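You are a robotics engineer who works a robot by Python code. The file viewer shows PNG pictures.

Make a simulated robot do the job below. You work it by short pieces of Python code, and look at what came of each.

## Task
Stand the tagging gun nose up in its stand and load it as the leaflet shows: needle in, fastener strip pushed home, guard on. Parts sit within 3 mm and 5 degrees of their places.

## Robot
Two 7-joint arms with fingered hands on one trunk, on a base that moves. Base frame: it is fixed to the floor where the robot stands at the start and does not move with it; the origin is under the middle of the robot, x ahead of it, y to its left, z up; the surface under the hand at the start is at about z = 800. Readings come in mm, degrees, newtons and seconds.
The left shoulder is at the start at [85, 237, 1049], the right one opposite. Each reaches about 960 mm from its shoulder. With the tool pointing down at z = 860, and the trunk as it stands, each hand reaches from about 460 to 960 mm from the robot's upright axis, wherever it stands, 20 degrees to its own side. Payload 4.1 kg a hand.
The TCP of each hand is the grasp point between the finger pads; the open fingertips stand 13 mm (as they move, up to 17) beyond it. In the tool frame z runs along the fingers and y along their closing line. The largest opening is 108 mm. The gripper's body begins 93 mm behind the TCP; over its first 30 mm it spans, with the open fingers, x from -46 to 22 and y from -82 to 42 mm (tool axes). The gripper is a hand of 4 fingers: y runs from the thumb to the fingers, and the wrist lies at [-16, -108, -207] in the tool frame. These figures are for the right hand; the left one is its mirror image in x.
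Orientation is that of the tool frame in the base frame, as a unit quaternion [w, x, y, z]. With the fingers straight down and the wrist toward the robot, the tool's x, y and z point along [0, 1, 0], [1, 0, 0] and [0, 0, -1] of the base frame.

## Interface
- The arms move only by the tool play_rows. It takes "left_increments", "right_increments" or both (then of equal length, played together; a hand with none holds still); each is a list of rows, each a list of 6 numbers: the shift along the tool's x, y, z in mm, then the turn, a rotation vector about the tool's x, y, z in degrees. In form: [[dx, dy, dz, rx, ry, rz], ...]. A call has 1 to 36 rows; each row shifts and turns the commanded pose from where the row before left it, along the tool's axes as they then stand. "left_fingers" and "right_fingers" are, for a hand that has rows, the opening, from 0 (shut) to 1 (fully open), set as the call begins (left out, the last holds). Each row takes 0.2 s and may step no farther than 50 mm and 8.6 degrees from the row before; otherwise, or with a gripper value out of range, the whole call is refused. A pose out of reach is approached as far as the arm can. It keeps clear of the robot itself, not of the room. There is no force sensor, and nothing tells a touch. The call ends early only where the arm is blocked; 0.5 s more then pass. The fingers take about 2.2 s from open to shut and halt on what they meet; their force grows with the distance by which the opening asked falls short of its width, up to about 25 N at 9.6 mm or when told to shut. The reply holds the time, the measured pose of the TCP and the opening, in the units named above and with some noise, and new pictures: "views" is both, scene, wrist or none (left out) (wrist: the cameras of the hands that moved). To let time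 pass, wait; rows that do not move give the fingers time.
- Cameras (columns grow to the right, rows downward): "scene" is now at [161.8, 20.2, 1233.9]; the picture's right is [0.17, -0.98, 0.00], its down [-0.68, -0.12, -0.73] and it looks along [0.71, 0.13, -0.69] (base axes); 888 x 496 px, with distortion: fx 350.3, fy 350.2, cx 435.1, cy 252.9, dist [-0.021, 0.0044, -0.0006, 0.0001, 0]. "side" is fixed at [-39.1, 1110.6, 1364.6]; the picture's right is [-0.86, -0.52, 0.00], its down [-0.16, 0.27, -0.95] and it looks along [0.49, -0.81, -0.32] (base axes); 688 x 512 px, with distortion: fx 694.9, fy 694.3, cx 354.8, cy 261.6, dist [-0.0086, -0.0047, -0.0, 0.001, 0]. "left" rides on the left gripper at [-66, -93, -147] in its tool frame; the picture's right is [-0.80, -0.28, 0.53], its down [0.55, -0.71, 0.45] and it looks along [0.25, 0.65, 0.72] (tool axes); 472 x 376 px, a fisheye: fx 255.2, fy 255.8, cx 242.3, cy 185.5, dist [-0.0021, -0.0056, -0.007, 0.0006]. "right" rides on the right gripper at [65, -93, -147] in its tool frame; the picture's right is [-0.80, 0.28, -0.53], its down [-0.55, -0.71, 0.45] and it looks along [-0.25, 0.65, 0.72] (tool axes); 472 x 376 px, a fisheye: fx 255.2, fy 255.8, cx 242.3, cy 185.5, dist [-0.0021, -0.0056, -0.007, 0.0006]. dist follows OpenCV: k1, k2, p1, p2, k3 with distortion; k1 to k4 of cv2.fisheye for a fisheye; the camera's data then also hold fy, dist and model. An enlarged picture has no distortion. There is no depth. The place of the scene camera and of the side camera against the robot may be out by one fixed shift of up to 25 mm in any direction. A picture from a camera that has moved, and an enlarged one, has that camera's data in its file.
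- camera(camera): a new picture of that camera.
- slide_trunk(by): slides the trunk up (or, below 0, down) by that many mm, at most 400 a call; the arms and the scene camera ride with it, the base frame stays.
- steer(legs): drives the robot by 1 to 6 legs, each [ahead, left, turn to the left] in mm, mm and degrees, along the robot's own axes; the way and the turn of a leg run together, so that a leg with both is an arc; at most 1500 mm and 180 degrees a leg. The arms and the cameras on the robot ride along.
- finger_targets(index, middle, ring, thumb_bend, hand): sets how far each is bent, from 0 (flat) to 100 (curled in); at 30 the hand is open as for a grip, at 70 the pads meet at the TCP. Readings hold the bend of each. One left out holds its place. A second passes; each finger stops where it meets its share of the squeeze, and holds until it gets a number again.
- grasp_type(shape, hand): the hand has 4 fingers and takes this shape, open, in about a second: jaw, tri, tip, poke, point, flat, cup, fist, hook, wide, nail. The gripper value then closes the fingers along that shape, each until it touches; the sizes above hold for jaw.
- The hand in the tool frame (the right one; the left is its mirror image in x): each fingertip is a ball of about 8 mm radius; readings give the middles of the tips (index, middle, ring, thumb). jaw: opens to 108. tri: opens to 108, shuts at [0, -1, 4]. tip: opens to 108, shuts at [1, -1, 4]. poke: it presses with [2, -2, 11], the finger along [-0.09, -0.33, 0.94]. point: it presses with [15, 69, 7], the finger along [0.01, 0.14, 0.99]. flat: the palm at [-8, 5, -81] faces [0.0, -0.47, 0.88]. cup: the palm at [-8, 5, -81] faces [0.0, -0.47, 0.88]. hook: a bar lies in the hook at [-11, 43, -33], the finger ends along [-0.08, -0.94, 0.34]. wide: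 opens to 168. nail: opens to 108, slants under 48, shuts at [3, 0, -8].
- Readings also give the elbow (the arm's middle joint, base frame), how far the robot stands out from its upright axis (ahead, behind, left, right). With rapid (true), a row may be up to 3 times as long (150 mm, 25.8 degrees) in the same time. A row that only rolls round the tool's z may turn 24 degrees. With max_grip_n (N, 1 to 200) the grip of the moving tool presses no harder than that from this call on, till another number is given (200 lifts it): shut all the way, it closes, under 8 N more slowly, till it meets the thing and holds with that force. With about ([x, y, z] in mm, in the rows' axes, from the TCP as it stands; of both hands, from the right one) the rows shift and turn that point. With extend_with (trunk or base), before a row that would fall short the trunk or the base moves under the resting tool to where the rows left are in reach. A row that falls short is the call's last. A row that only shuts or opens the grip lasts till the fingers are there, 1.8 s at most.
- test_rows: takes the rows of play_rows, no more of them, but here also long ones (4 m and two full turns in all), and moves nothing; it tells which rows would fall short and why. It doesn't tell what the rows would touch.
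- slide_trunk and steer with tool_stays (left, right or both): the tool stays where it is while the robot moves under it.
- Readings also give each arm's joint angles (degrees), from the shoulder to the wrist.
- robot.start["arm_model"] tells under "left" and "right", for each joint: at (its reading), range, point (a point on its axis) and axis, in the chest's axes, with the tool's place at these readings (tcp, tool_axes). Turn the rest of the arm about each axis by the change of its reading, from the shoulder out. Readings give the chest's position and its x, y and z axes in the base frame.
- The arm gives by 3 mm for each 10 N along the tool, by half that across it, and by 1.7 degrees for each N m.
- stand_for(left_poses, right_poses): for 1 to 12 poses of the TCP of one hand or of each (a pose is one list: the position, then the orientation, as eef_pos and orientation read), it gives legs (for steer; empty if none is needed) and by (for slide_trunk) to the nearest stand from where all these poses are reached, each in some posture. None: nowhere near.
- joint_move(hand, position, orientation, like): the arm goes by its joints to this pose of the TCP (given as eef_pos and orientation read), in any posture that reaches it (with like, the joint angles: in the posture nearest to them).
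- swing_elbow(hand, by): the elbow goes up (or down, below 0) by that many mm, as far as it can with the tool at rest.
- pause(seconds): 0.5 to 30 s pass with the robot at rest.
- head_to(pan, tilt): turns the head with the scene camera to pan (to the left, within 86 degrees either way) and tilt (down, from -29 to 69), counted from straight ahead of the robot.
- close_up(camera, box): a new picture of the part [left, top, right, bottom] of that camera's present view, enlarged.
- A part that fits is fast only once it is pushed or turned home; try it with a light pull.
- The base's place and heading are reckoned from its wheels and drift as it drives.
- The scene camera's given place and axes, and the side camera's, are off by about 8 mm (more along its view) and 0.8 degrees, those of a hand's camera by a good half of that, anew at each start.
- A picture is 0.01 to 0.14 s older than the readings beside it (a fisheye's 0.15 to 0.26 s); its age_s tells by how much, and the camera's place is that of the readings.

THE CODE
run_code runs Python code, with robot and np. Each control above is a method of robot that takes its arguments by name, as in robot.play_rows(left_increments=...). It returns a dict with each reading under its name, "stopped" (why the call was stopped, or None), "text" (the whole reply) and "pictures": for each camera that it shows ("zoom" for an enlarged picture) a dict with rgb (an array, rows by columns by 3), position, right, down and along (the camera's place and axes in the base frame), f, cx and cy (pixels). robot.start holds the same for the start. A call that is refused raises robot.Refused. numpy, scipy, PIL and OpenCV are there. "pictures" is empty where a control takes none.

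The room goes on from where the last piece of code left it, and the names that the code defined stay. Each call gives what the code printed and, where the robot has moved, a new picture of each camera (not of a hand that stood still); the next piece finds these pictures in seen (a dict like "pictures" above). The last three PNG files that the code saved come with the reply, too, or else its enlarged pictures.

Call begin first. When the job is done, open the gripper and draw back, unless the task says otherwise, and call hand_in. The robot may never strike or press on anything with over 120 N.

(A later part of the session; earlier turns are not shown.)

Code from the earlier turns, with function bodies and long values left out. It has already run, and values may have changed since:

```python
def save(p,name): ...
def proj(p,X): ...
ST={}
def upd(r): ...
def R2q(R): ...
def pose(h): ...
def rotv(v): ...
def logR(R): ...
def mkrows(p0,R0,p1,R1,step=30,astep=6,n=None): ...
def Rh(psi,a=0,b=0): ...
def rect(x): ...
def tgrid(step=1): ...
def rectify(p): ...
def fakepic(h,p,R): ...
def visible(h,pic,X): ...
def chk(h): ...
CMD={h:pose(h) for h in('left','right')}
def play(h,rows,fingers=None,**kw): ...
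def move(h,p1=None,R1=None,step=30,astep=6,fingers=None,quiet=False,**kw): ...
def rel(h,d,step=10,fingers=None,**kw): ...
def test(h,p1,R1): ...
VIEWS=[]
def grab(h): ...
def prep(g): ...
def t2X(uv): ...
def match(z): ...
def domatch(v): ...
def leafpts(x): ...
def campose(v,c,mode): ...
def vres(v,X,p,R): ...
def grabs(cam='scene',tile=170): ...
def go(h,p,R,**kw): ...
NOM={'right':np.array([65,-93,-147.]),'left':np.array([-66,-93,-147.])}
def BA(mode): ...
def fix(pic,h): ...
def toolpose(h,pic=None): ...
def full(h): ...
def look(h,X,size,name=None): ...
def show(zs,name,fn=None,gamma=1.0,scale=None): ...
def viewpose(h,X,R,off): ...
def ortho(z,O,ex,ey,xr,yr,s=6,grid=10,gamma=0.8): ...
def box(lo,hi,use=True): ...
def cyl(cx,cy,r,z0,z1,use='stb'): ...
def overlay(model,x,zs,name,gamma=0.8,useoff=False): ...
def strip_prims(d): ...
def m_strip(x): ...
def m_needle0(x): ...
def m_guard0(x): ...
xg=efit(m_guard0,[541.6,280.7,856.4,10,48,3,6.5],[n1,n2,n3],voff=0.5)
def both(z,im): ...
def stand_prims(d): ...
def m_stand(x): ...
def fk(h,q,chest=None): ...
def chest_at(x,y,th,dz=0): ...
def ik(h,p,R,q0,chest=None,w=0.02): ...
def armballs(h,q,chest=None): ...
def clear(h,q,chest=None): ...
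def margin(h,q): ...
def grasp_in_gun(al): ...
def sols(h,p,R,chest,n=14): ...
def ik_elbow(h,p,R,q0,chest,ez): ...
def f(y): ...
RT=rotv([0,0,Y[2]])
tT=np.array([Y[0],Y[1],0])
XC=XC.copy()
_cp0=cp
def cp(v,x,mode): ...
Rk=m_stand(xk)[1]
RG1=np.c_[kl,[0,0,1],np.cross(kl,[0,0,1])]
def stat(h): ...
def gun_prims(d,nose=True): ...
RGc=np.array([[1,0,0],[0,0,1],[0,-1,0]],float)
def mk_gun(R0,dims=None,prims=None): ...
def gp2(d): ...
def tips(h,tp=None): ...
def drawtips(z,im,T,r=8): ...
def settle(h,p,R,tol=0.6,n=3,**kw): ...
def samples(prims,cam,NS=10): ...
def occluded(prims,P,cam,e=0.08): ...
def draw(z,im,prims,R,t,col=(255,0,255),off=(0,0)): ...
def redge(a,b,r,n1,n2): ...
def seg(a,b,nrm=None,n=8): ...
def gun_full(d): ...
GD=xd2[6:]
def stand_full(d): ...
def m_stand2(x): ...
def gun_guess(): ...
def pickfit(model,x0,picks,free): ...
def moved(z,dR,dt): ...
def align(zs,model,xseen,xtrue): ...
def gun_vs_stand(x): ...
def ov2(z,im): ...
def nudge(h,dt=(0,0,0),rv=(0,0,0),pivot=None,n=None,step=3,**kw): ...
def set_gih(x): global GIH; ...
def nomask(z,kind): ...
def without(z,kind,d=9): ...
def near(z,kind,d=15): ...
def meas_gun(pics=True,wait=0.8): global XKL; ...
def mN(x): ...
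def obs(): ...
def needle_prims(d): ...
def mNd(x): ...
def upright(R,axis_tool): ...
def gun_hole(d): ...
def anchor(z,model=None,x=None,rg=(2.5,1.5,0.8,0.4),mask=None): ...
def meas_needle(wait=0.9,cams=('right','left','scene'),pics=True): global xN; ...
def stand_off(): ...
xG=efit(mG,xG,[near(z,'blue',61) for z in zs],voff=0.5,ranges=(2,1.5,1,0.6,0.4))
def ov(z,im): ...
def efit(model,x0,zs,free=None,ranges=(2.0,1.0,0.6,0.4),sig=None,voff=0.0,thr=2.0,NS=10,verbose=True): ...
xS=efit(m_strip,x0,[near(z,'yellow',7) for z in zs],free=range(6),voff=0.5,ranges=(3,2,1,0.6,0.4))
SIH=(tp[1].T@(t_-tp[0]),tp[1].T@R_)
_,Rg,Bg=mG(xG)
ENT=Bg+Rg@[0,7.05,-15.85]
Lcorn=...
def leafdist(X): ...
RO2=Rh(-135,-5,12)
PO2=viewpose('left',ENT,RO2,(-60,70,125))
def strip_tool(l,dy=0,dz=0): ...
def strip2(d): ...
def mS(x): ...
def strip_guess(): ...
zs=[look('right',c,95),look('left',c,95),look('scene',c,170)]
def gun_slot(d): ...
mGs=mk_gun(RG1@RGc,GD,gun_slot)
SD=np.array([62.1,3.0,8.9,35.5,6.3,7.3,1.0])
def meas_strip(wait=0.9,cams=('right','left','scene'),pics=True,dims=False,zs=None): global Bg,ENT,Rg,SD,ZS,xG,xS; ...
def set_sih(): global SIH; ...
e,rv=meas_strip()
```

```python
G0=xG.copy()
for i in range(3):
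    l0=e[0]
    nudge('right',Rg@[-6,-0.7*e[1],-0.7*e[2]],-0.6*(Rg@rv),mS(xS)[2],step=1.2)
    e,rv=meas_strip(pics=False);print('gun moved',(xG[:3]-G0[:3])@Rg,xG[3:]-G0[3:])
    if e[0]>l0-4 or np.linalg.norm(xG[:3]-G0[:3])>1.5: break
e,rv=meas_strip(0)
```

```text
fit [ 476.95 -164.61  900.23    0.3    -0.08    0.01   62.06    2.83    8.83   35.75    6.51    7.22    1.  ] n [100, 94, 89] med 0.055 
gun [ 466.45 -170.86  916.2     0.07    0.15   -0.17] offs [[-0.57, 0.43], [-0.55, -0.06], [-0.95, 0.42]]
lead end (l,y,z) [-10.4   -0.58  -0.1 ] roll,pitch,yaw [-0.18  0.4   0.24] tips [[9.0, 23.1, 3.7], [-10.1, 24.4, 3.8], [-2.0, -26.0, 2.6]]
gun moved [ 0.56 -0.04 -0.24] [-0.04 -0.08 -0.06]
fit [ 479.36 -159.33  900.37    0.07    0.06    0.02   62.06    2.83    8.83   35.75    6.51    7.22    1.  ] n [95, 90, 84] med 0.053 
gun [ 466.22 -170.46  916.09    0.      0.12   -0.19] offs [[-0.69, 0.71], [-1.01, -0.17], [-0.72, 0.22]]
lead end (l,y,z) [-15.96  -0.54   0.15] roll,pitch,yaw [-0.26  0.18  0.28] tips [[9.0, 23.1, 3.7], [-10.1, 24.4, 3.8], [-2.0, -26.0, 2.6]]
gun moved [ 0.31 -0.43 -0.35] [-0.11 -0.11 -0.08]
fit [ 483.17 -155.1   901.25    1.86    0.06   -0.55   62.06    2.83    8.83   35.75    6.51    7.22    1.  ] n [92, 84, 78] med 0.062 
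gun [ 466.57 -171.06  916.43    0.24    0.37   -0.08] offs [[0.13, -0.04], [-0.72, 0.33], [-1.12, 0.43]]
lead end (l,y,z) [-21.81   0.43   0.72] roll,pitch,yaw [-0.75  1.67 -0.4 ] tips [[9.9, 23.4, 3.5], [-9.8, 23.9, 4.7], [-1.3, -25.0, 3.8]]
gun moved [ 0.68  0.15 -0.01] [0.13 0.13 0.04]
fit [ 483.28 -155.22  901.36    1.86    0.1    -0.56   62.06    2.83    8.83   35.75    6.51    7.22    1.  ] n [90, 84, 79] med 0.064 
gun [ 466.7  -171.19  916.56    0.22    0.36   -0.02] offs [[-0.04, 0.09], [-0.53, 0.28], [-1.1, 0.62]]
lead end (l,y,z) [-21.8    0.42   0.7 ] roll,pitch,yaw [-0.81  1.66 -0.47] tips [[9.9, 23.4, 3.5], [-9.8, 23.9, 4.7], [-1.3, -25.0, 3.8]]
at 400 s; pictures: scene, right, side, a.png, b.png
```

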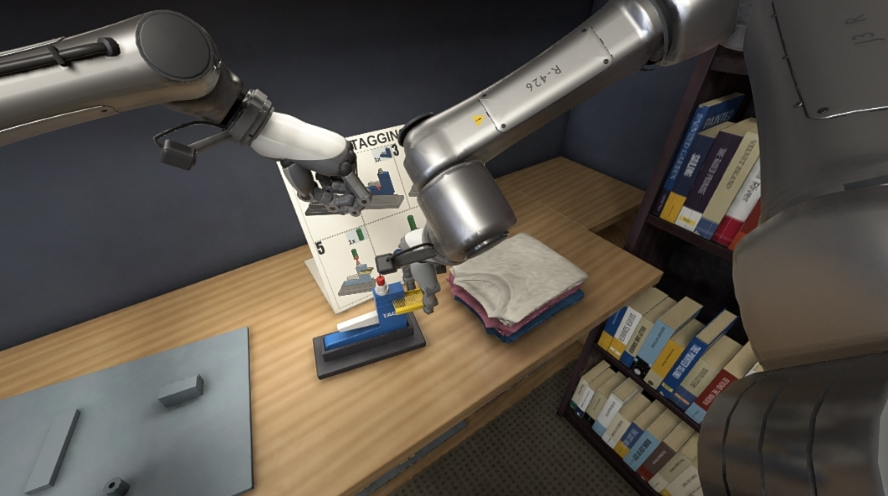

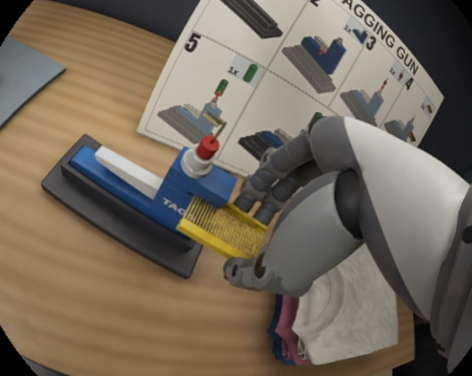

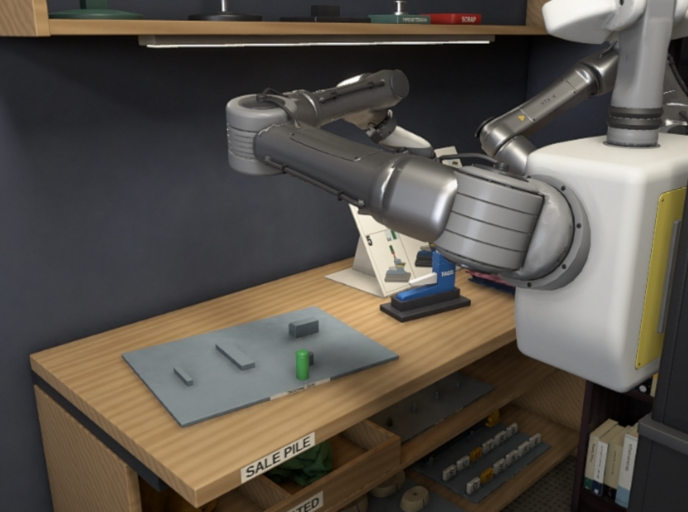

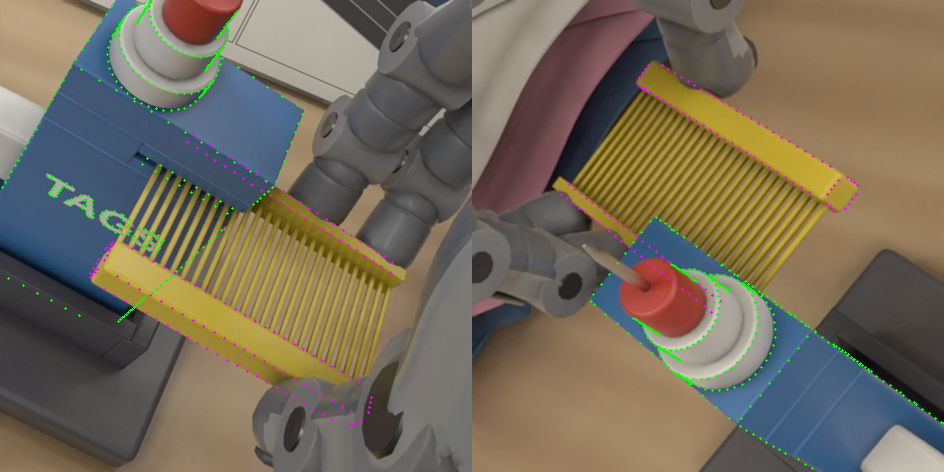

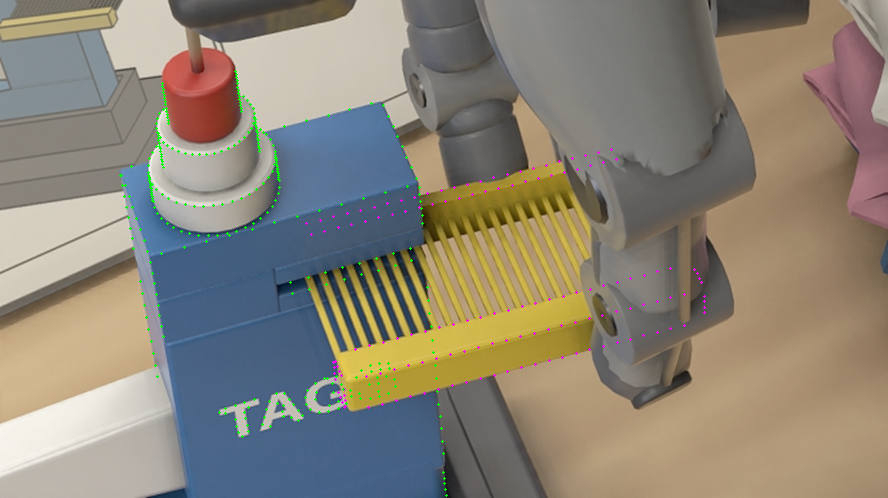

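```python
nudge('right',Rg@[-3.0,0.1,0.8],step=0.8)
e,rv=meas_strip();print('gun moved',(xG[:3]-G0[:3])@Rg,xG[3:]-G0[3:],'stand',stand_off());print((pose('right')[0]-ENT)@Rg)
```

```text
fit [ 485.3  -151.76  901.28    0.49    0.21   -0.66   62.06    2.83    8.83   35.75    6.51    7.22    1.  ] n [89, 80, 76] med 0.06 
gun [ 467.04 -171.01  916.47    0.24    0.47    0.08] offs [[-0.47, 0.18], [-0.83, 0.04], [-0.81, 0.39]]
lead end (l,y,z) [-25.49   0.47   0.74] roll,pitch,yaw [-0.17  0.43 -0.67] tips [[8.1, 24.2, 4.3], [-10.3, 24.0, 3.8], [-1.3, -25.0, 3.8]]
gun moved [0.42 0.55 0.03] [0.13 0.23 0.19] stand [-0.56 -0.28]
[ 21.4  -18.11   4.78]
at 402 s; pictures: scene, right, side, a.png, b.png
```

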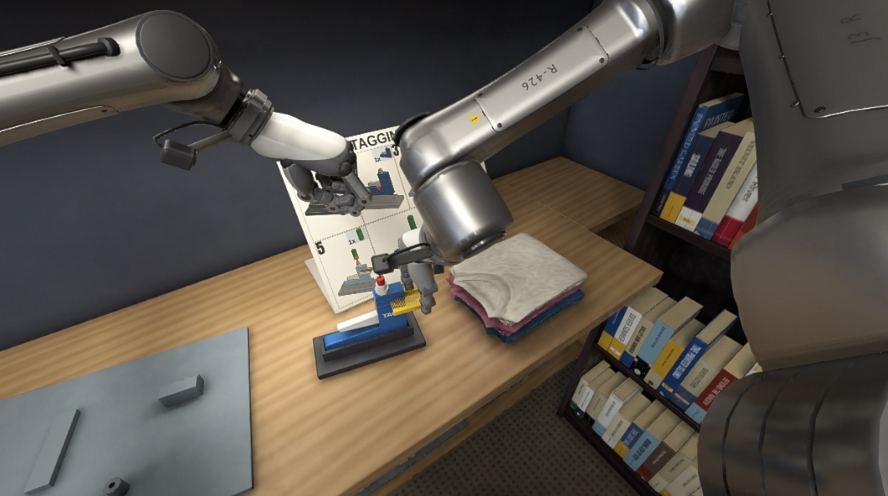

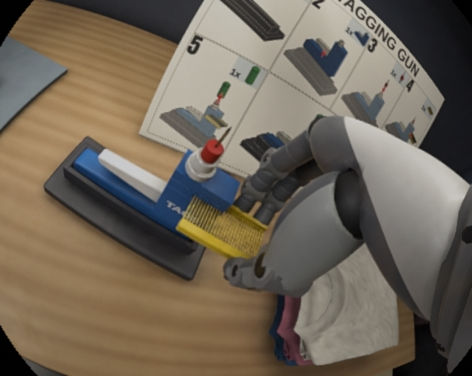

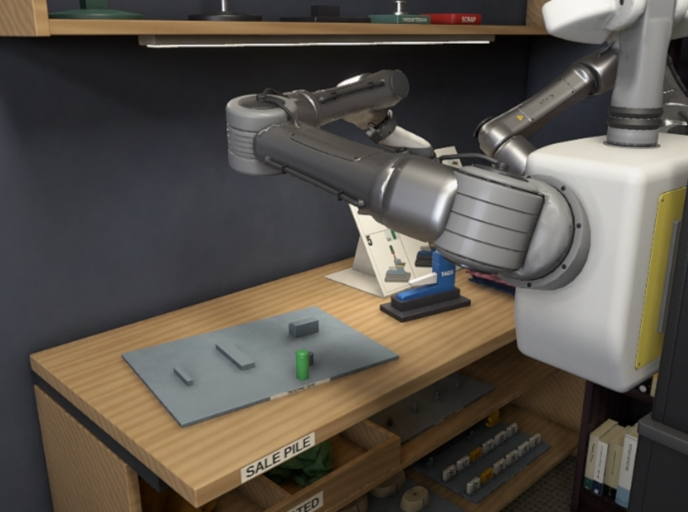

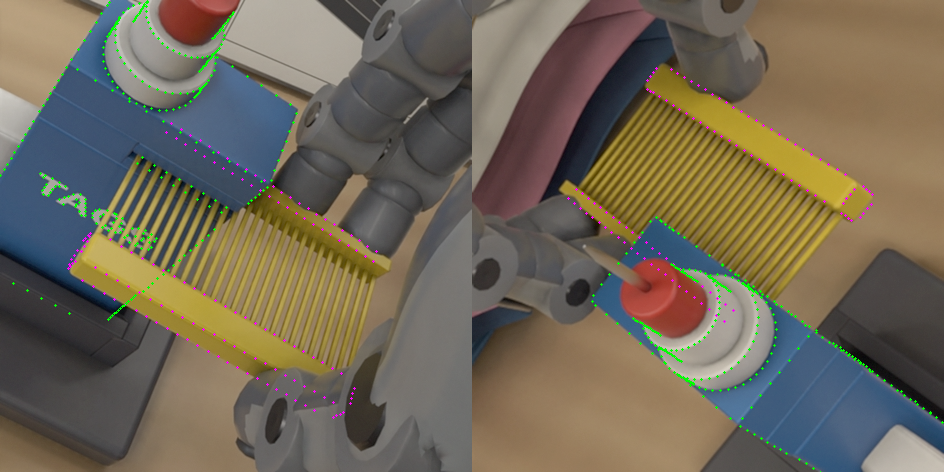

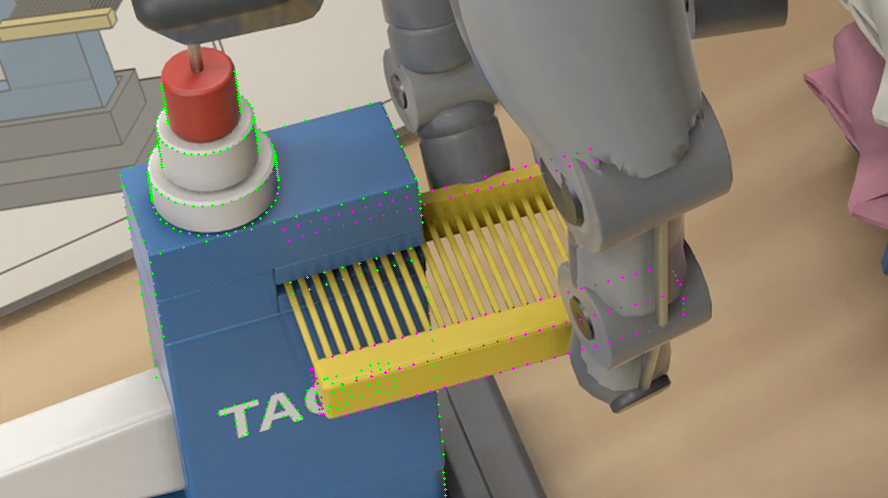

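```python
nudge('right',Rg@[-1.6,0.2,-0.3],step=0.8)
e,rv=meas_strip();print('gun moved',(xG[:3]-G0[:3])@Rg,xG[3:]-G0[3:],'stand',stand_off());print((pose('right')[0]-ENT)@Rg)
```

```text
fit [ 485.82 -151.54  901.6     1.2    -0.03   -1.13   62.06    2.83    8.83   35.75    6.51    7.22    1.  ] n [89, 81, 75] med 0.067 
gun [ 467.71 -170.86  917.04    0.15    0.94    0.1 ] offs [[-0.27, 0.01], [-1.07, 0.23], [-1.03, -0.02]]
lead end (l,y,z) [-25.56   0.42   0.66] roll,pitch,yaw [ 0.1   1.49 -1.16] tips [[8.1, 24.2, 4.3], [-10.3, 24.0, 3.8], [-1.3, -25.0, 3.8]]
gun moved [-0.01  1.06  0.62] [0.04 0.71 0.22] stand [-0.46 -0.18]
[ 20.97 -18.29   3.92]
at 404 s; pictures: scene, side, a.png, b.png
```

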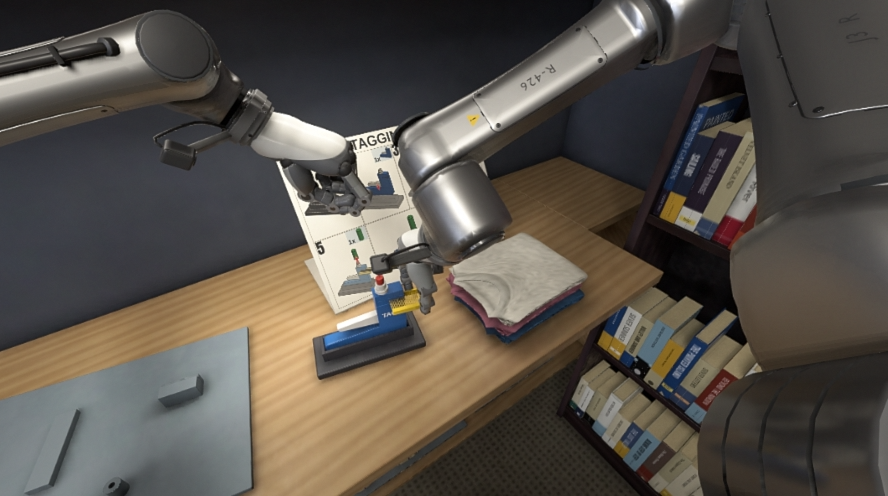

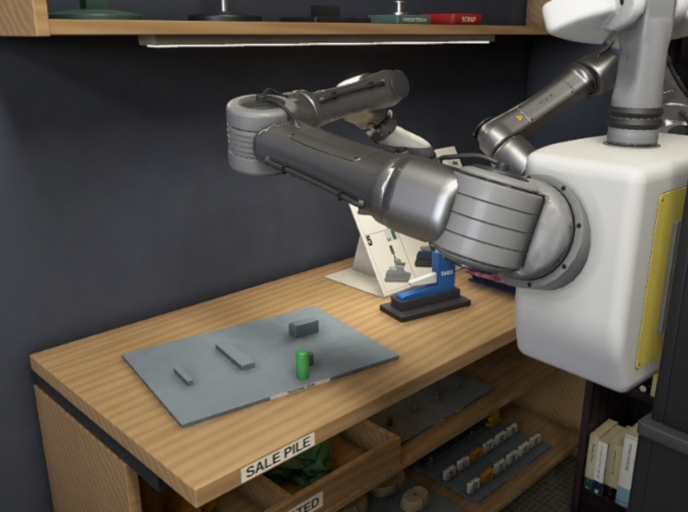

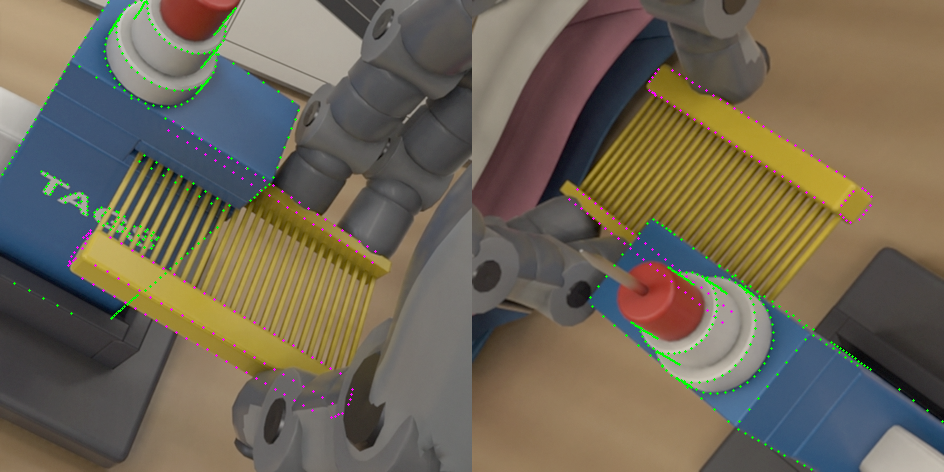

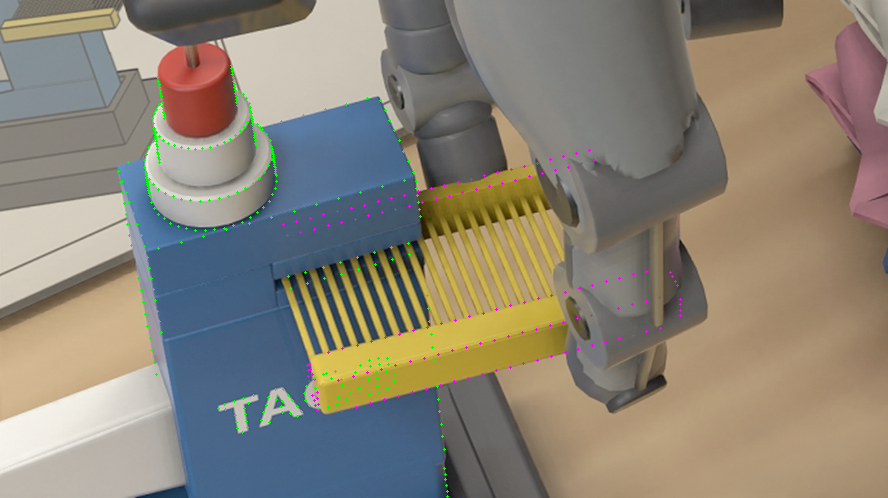

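```python
nudge('right',Rg@[1.8,0,0],step=0.9)
e,rv=meas_strip(pics=False);print('gun moved',(xG[:3]-G0[:3])@Rg,xG[3:]-G0[3:]);print((pose('right')[0]-ENT)@Rg)
nudge('right',Rg@[2.0,0,0],step=1.0)
e,rv=meas_strip();print('gun moved',(xG[:3]-G0[:3])@Rg,xG[3:]-G0[3:],'stand',stand_off());print((pose('right')[0]-ENT)@Rg)
```

```text
fit [ 486.14 -151.81  901.63    0.78    0.22   -0.69   62.06    2.83    8.83   35.75    6.51    7.22    1.  ] n [84, 82, 74] med 0.062 
gun [ 468.1  -170.93  916.88    0.44    0.89    0.1 ] offs [[-1.36, 0.18], [-1.13, 0.12], [-0.19, 0.35]]
lead end (l,y,z) [-25.27   0.47   0.73] roll,pitch,yaw [ 0.16  0.71 -0.72] tips [[8.1, 24.2, 4.3], [-10.3, 24.0, 3.8], [-1.3, -25.0, 3.8]]
gun moved [-0.13  1.44  0.47] [0.33 0.65 0.22]
[ 22.3  -17.84   4.27]
fit [ 484.64 -153.31  901.16    0.02    0.46   -0.01   62.06    2.83    8.83   35.75    6.51    7.22    1.  ] n [92, 83, 79] med 0.06 
gun [ 467.18 -170.71  916.47    0.06    0.16    0.03] offs [[-0.92, 0.51], [-0.61, -0.46], [-0.34, 0.78]]
lead end (l,y,z) [-23.48   0.5    0.57] roll,pitch,yaw [-0.52 -0.09  0.02] tips [[8.1, 24.2, 4.3], [-9.5, 24.6, 4.0], [-2.5, -26.2, 3.2]]
gun moved [0.09 0.53 0.03] [-0.05 -0.07  0.15] stand [-0.39  0.37]
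[ 24.19 -16.99   4.85]
at 408 s; pictures: scene, side, a.png, b.png
```

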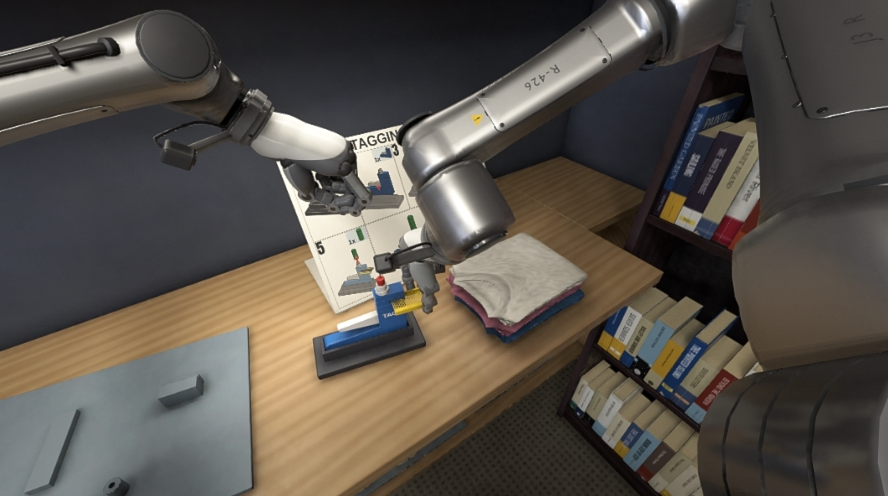

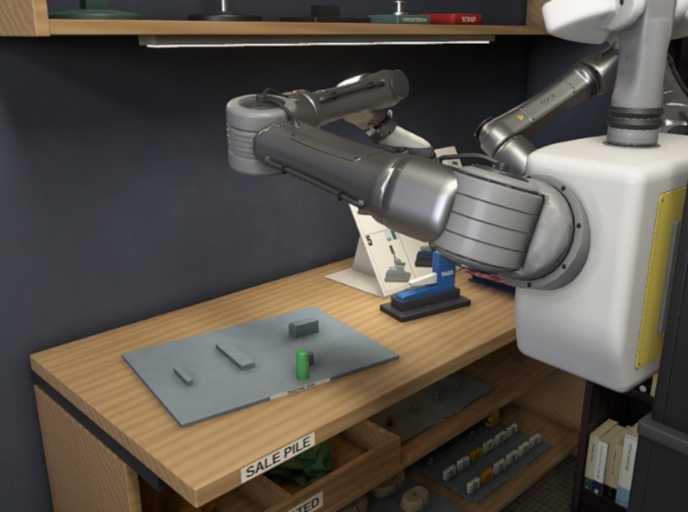

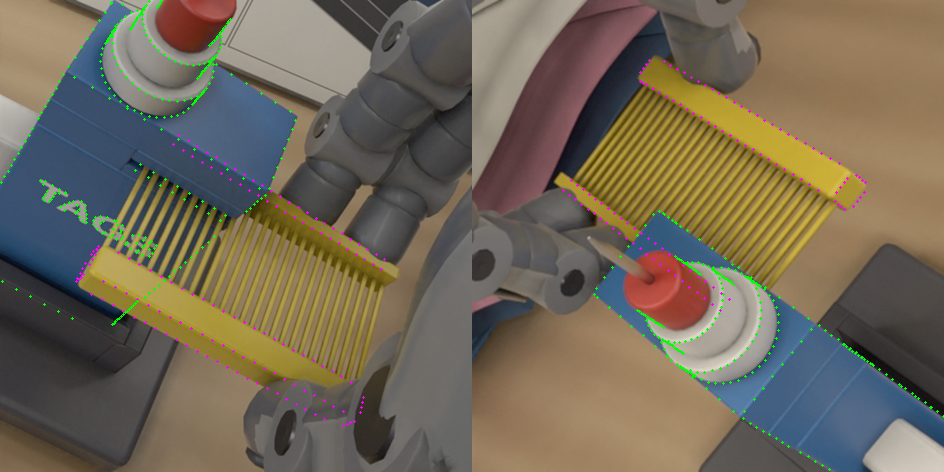

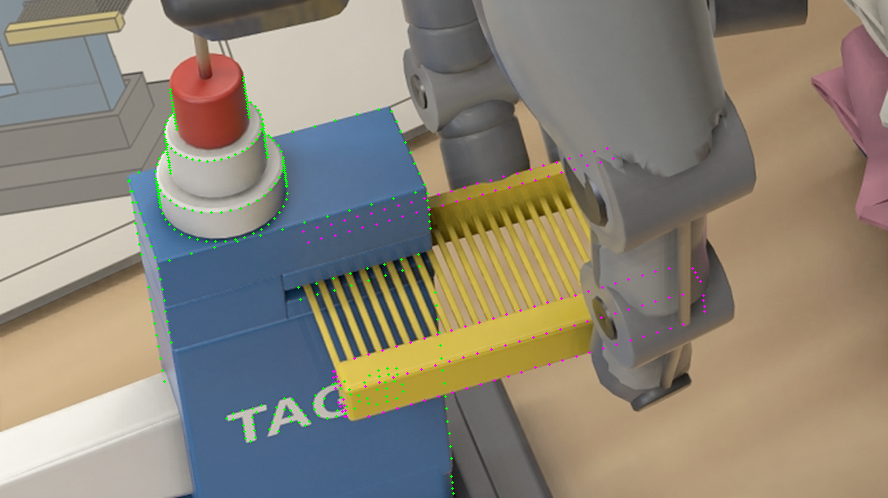

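```python
a=Lcorn[3]@RT.T+tT;u=(Lcorn[2]-Lcorn[3]);u/=np.linalg.norm(u);v=(Lcorn[0]-Lcorn[3]);v/=np.linalg.norm(v)
best=[]
for vv in VIEWS:
    if vv['h']!='scene' or vv not in VIEWS[:0] and False: pass
z=None
for k in(9,10,11,12,13):
    vv=VIEWS[k]
    for zz in vv['zs']:
        p,R=_cp0(dict(h='scene',pic=zz),XC,0.5);q=dict(zz);q.update(position=p,right=R[:,0],down=R[:,1],along=R[:,2])
        uv=proj(q,np.array([Lcorn[3]+u*330+v*30,Lcorn[3]+u*410+v*85,Lcorn[3]+u*410+v*30,Lcorn[3]+u*330+v*85]))
        if (uv>0).all() and (uv<zz['rgb'].shape[1::-1]).all(): best.append((zz['f'],k,q))
print([(b[0],b[1]) for b in best])
q=max(best,key=lambda b:b[0])[2]
save(ortho(q,Lcorn[3],u,v,(260,412),(20,92),s=9,grid=5,gamma=0.6),'a.png')
```

```text
[(1232.9, 9), (1491.6, 10), (1100.5, 12)]
at 408 s; pictures: a.png
```

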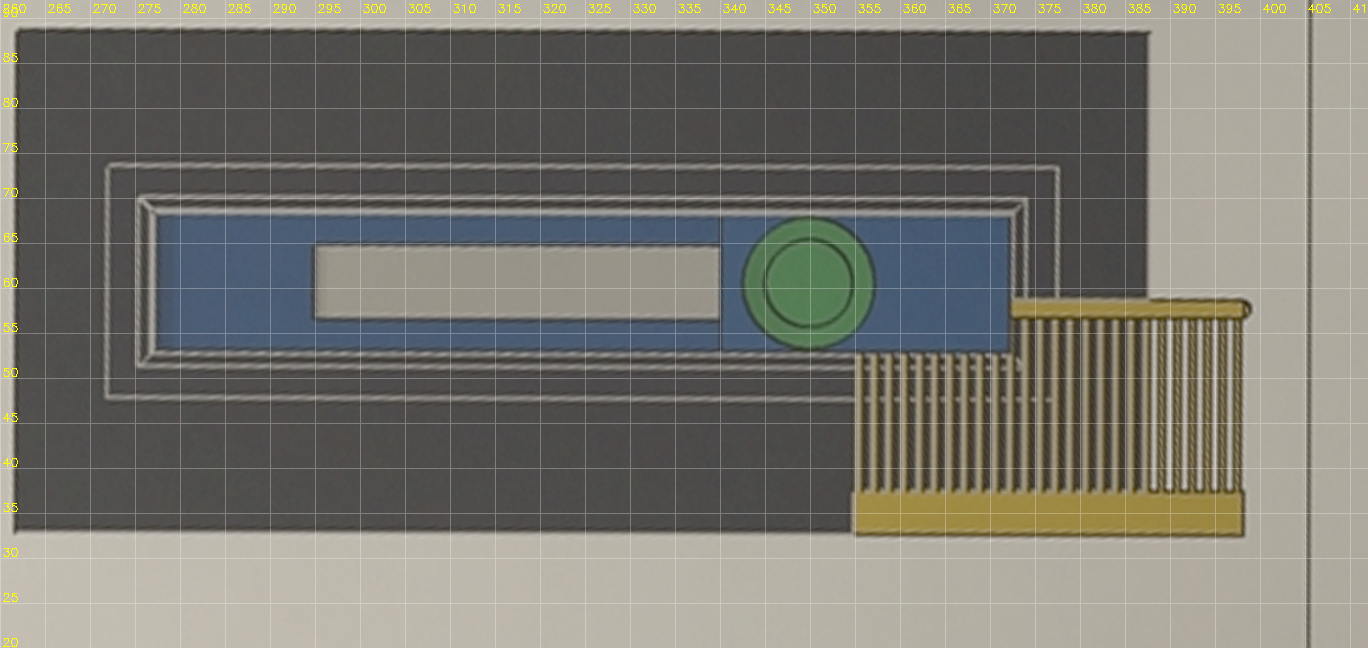

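```python
go('left',PO2+[30,110,0],RO2,step=15)
upd(robot.grasp_type(shape='poke',hand='left'));upd(robot.pause(seconds=0.5));print(ST['left_fingertips'])
l_,f_=Rk[:,0],Rk[:,1];tl=np.radians(35)
zt=np.cos(tl)*l_-np.sin(tl)*np.array([0,0,1]);RP=rotv([0,0,10])@np.c_[np.cross(f_,zt),f_,zt]
FT=np.array(ST['left_fingertips'][0]);CP=Bg+Rg@[-46,9,-15]
def poke_at(gap): return CP-l_*(7.5+gap)-RP@FT
q,err=ik('left',poke_at(0),RP,np.array(ST['left_joint angles'],float));print(q.round(),err,clear('left',q),fk('left',q)[2][3])
go('left',poke_at(100)+[0,0,70],RP,step=15,astep=4);stat('left')
go('left',poke_at(40)+[0,0,15],RP,step=10);stat('left')
upd(robot.pause(seconds=0.8));TT=tips('left');print((TT-Bg)@Rg)
show([look('scene',CP-l_*35,260),look('left',CP-l_*15,140)],'a.png',lambda z,im:drawtips(z,im,TT[:1],7.5),0.7)
```

```text
left at [ 583.2  -28.5 1028.5] err [-0.16  0.75  0.18] ang [-0.19  0.44  0.07] w 0.0 elbow [589.1, 423.2, 1194.1]
[[-3.1, 0.7, 3.7], [10.4, -3.4, -50.7], [26.6, -7.4, -59.3], [-5.6, -3.9, -44.2]]
[ 137.   -8. -147.  120.  164.   63.   78.] 17.426308261077132 {'table': 142, 'shelf': 205, 'wall': 379, 'book': 634} [ 362.81   75.83 1329.38]
left at [545.6 -32.7 971.4] err [-0.95  1.06  0.39] ang [-0.18 -0.22 -0.15] w 0.0 elbow [530.4, 483.3, 948.7]
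left [ 48.  41. -56. 134.  21. -62. 118.] elbow [530.4, 483.3, 948.7] {'table': 59, 'shelf': 257, 'wall': 388, 'book': 722}
left at [520.8 -88.2 915.8] err [ 1.87 -1.18 -0.21] ang [ 0.13  0.13 -0.27] w 0.0 elbow [513.7, 432.6, 902.4]
left [ 45.  30. -62. 127.  11. -63. 118.] elbow [513.7, 432.6, 902.4] {'table': 14, 'shelf': 304, 'wall': 395, 'book': 662}
[[ -93.71   11.45   -0.49]
 [-144.55   -1.35   19.75]
 [-160.     -8.02   11.44]
 [-130.14    0.56   29.1 ]]
at 424 s; pictures: scene, left, side, a.png
```

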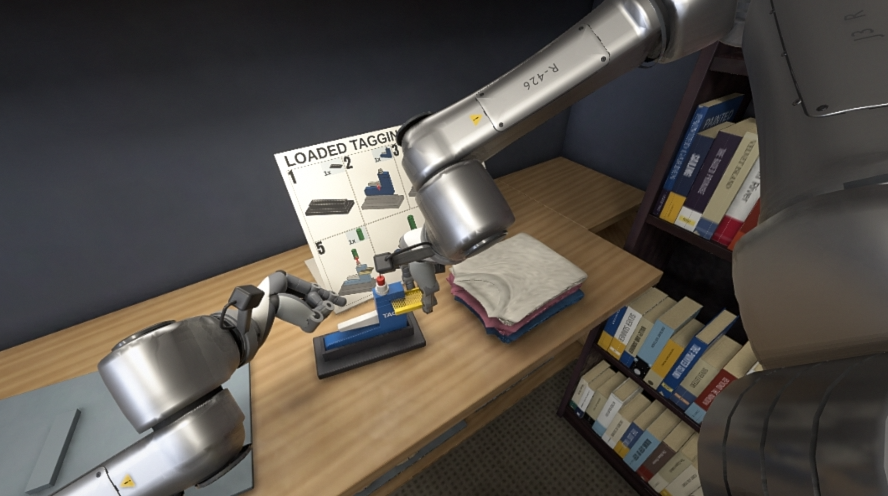

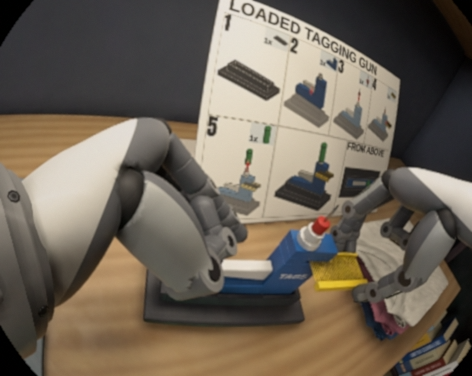

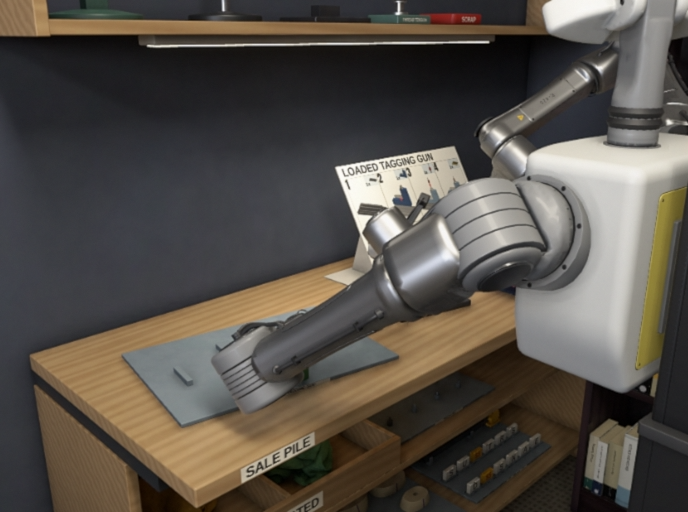

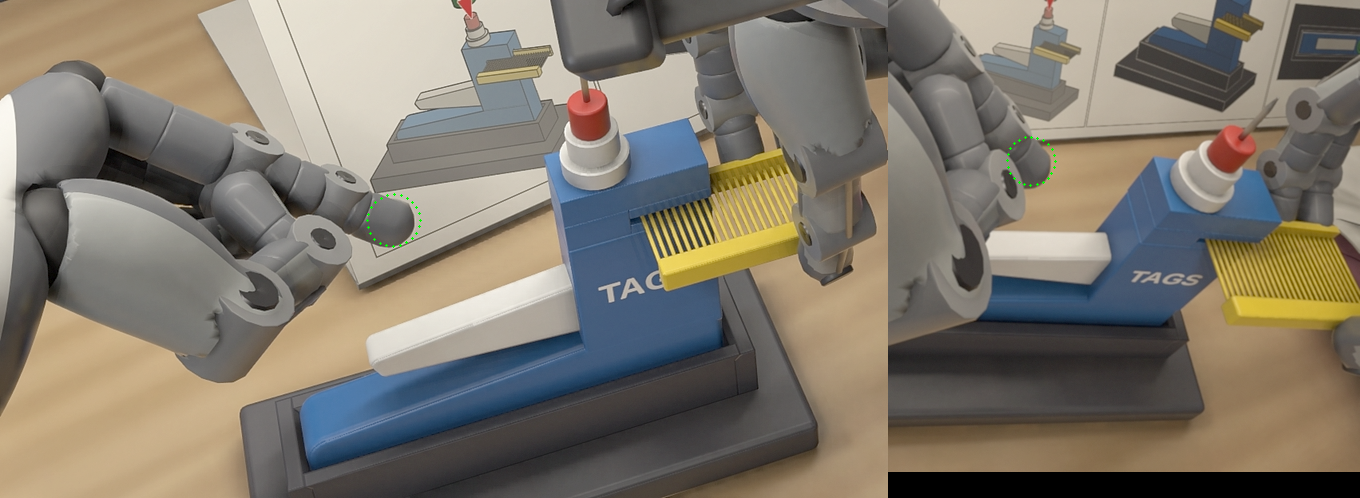

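```python
b=armballs('left',np.array(ST['left_joint angles']));print('to guard',(np.linalg.norm(b[:,:3]-xg[:3],axis=1)-b[:,3]).min())
r=upd(robot.swing_elbow(hand='left',by=220));stat('left');CMD['left']=pose('left');upd(robot.pause(seconds=0.5))
zg=look('side',xg[:3]-[0,0,20],160);overlay(m_guard0,xg,[zg],'a.png')
print((tips('left')[0]-Bg)@Rg)
```

```text
to guard 36.44981941509327
left [  80.   42. -102.  124.   -5.  -50.  167.] elbow [590.6, 421.0, 1112.9] {'table': 94, 'shelf': 187, 'wall': 327, 'book': 662}
[-94.48  11.21  -0.85]
at 426 s; pictures: scene, side, a.png
```

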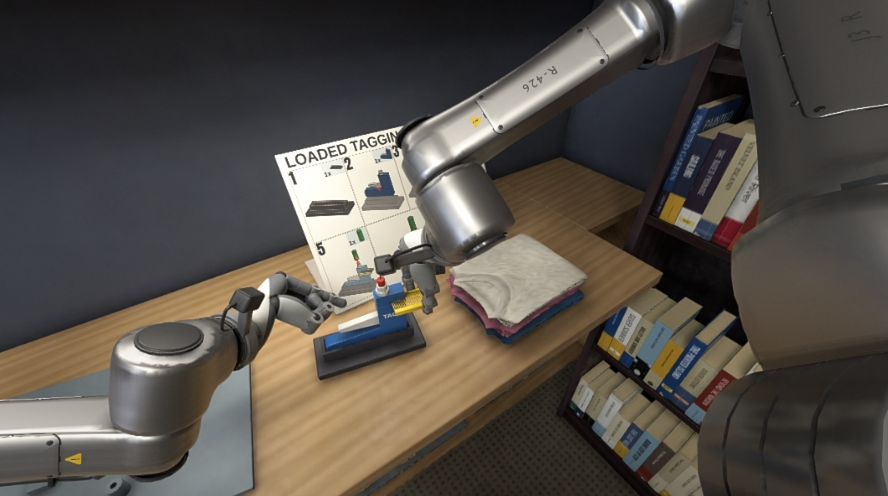

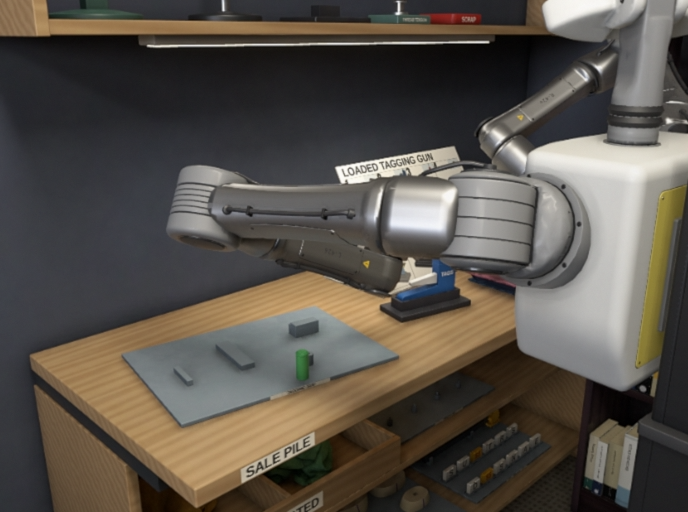

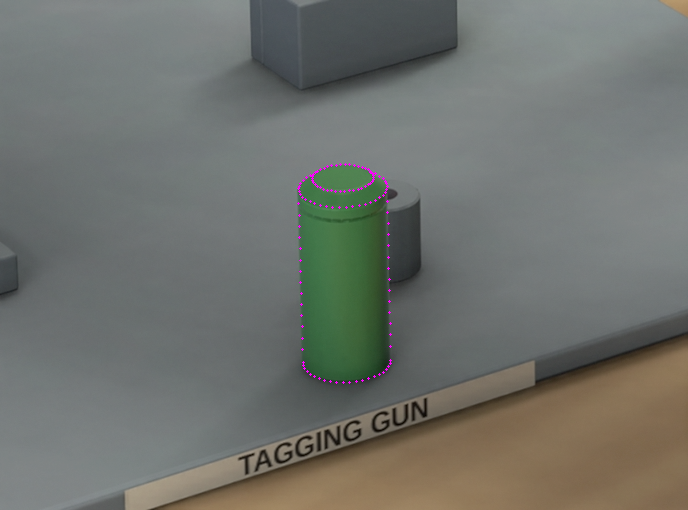

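```python
def Rpoke(tl,yaw,roll=0):
    tl=np.radians(tl);zt=np.cos(tl)*l_-np.sin(tl)*np.array([0,0,1]);return rotv([0,0,yaw])@np.c_[np.cross(f_,zt),f_,zt]@rotv([0,0,roll])
for c in[(55,0,0),(55,0,30),(55,0,45),(50,10,45),(45,10,50),(60,-10,30),(55,10,60)]:
    R=Rpoke(*c);P=CP-l_*7.5-R@FT
    q,err=ik_elbow('left',P,R,np.array(ST['left_joint angles'],float),None,1150)
    hand=np.array([[x,y,z] for x in(-14,8) for y,z in((44,-45),(25,-15),(30,-90))]+[[-25,-59,-40],[51,-20,-40],[51,30,-40]],float)
    H=(P+hand@R.T-Bg)@Rg
    print(c,q.round(),round(err,1),clear('left',q)['table'],'finger',(R@[0.09,-0.33,0.94])@Rg,'max l',H[:,0].max().round(),'min z',H[:,2].min().round(),'cam',((P+R@NOM['left']-Bg)@Rg).round())
```

```text
(55, 0, 0) [ 88.  34. -98. 121.  23. -52. 139.] 0.0 144 finger [ 0.46 -0.33 -0.82] max l -55.0 min z -10.0 cam [-88. -85. 144.]
(55, 0, 30) [  87.   38. -105.  113.   -6.  -27.  136.] 0.0 106 finger [ 0.34 -0.24 -0.91] max l -47.0 min z -12.0 cam [-134. -104.  113.]
(55, 0, 45) [  87.   39. -104.  103.  -39.  -12.  157.] 0.0 108 finger [ 0.3  -0.17 -0.94] max l -44.0 min z -9.0 cam [-158. -102.   96.]
(50, 10, 45) [  87.   38. -109.  109.  -34.  -29.  157.] 0.0 87 finger [ 0.4  -0.1  -0.91] max l -48.0 min z -15.0 cam [-146. -120.   86.]
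(45, 10, 50) [  86.   38. -108.  104.  -53.  -27.  172.] 0.5 79 finger [ 0.46 -0.06 -0.88] max l -50.0 min z -20.0 cam [-161. -120.   69.]
(60, -10, 30) [  87.   38. -101.  112.   14.  -19.  110.] 0.0 124 finger [ 0.21 -0.28 -0.94] max l -42.0 min z -6.0 cam [-141.  -90.  119.]
(55, 10, 60) [  87.   39. -105.  103.  -48.  -15.  157.] 0.0 107 finger [ 0.28 -0.04 -0.96] max l -43.0 min z -5.0 cam [-161. -113.   80.]
at 426 s; pictures: none, as the robot has not moved
```

```python
def gomon(h,p,R,step=15,astep=4,chunk=2,zmin=1030):
    CMD[h]=pose(h);t=test(h,p,R)
    if not t.startswith('every'): print('NOT IN REACH',t[:300]);return False
    rows=mkrows(*CMD[h],np.array(p,float),R,step,astep);lo=9999
    for i in range(0,len(rows),chunk):
        r=play(h,rows[i:i+chunk])
        if r['stopped']: return False
        lo=min(lo,ST[h+'_elbow'][2])
        if ST[h+'_elbow'][2]<zmin: print('swing from',ST[h+'_elbow']);upd(robot.swing_elbow(hand=h,by=1130-ST[h+'_elbow'][2]))
    print('lowest elbow',lo,'err',pose(h)[0]-p);stat(h);return True
RP=Rh(-115,-45,0)
gomon('left',poke_at(60)+[0,0,60],RP)
gomon('left',poke_at(20)+[0,0,0],RP,step=10)
upd(robot.pause(seconds=0.8));TT=tips('left');print((TT-Bg)@Rg)
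show([look('scene',CP-l_*25,220),look('right',CP-l_*15,140)],'a.png',lambda z,im:drawtips(z,im,TT[:1],7.5),0.7)
```

```text
swing from [564.3, 479.2, 1024.8]
swing from [553.9, 480.0, 995.6]
swing from [544.4, 473.4, 979.5]
swing from [559.8, 473.5, 1008.7]
lowest elbow 979.5 err [-0.69 -0.75 -1.14]
left [ 77.  47. -93. 105.  23.  26.  52.] elbow [586.4, 451.2, 1112.9] {'table': 115, 'shelf': 193, 'wall': 237, 'book': 771}
lowest elbow 1063.4 err [-0.17  1.06  0.66]
left [ 72.  39. -93. 100.  22.  24.  48.] elbow [585.4, 415.5, 1063.4] {'table': 59, 'shelf': 230, 'wall': 244, 'book': 733}
[[ -73.66    8.6   -13.75]
 [-115.46   20.44   21.89]
 [-124.97   36.28   25.19]
 [-110.61    4.63   16.91]]
at 444 s; pictures: scene, left, side, a.png
```

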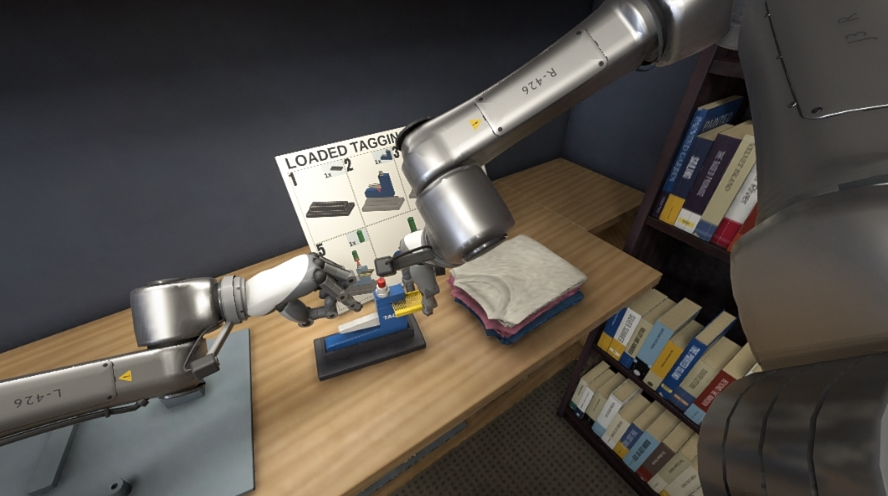

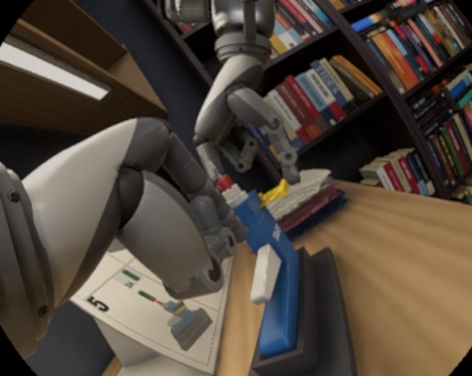

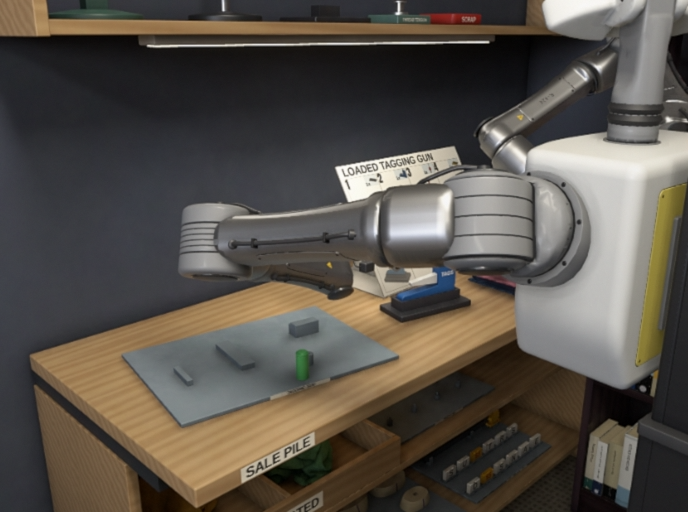

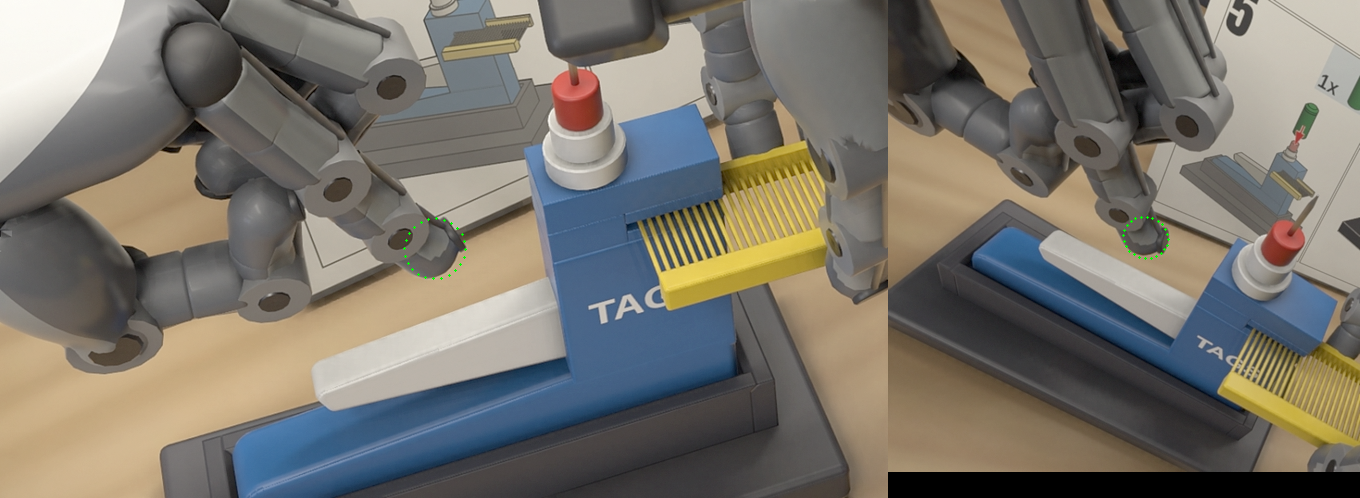

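```python
CAMS=('right','scene')
def gun_only():
    z=look('scene',Bg+Rg@[-30,0,-30],190);q=near(z,'blue',41);q['mask']=q['mask']*without(z,'yellow',7)['mask']
    o=anchor(z,mGs,G0,mask=q,rg=(3,2,1,0.5))[1];s=stand_off();print('gun shift in scene picture (mm)',o-s,'stand',s);return z
z=gun_only()
nudge('left',l_*18,step=3);upd(robot.pause(seconds=0.8));stat('left');TT=tips('left');print((TT[0]-Bg)@Rg);z=gun_only()
show([look('scene',CP,110),look('right',CP,70)],'a.png',None,0.7)
```

```text
gun shift in scene picture (mm) [0.17 0.79] stand [-0.47 -0.5 ]
left [ 72.  37. -92.  99.  23.  22.  48.] elbow [581.6, 401.3, 1063.7] {'table': 60, 'shelf': 232, 'wall': 247, 'book': 717}
[-56.34   9.68 -13.44]
gun shift in scene picture (mm) [0.1 0.5] stand [-0.49 -0.51]
at 448 s; pictures: scene, left, side, a.png
```

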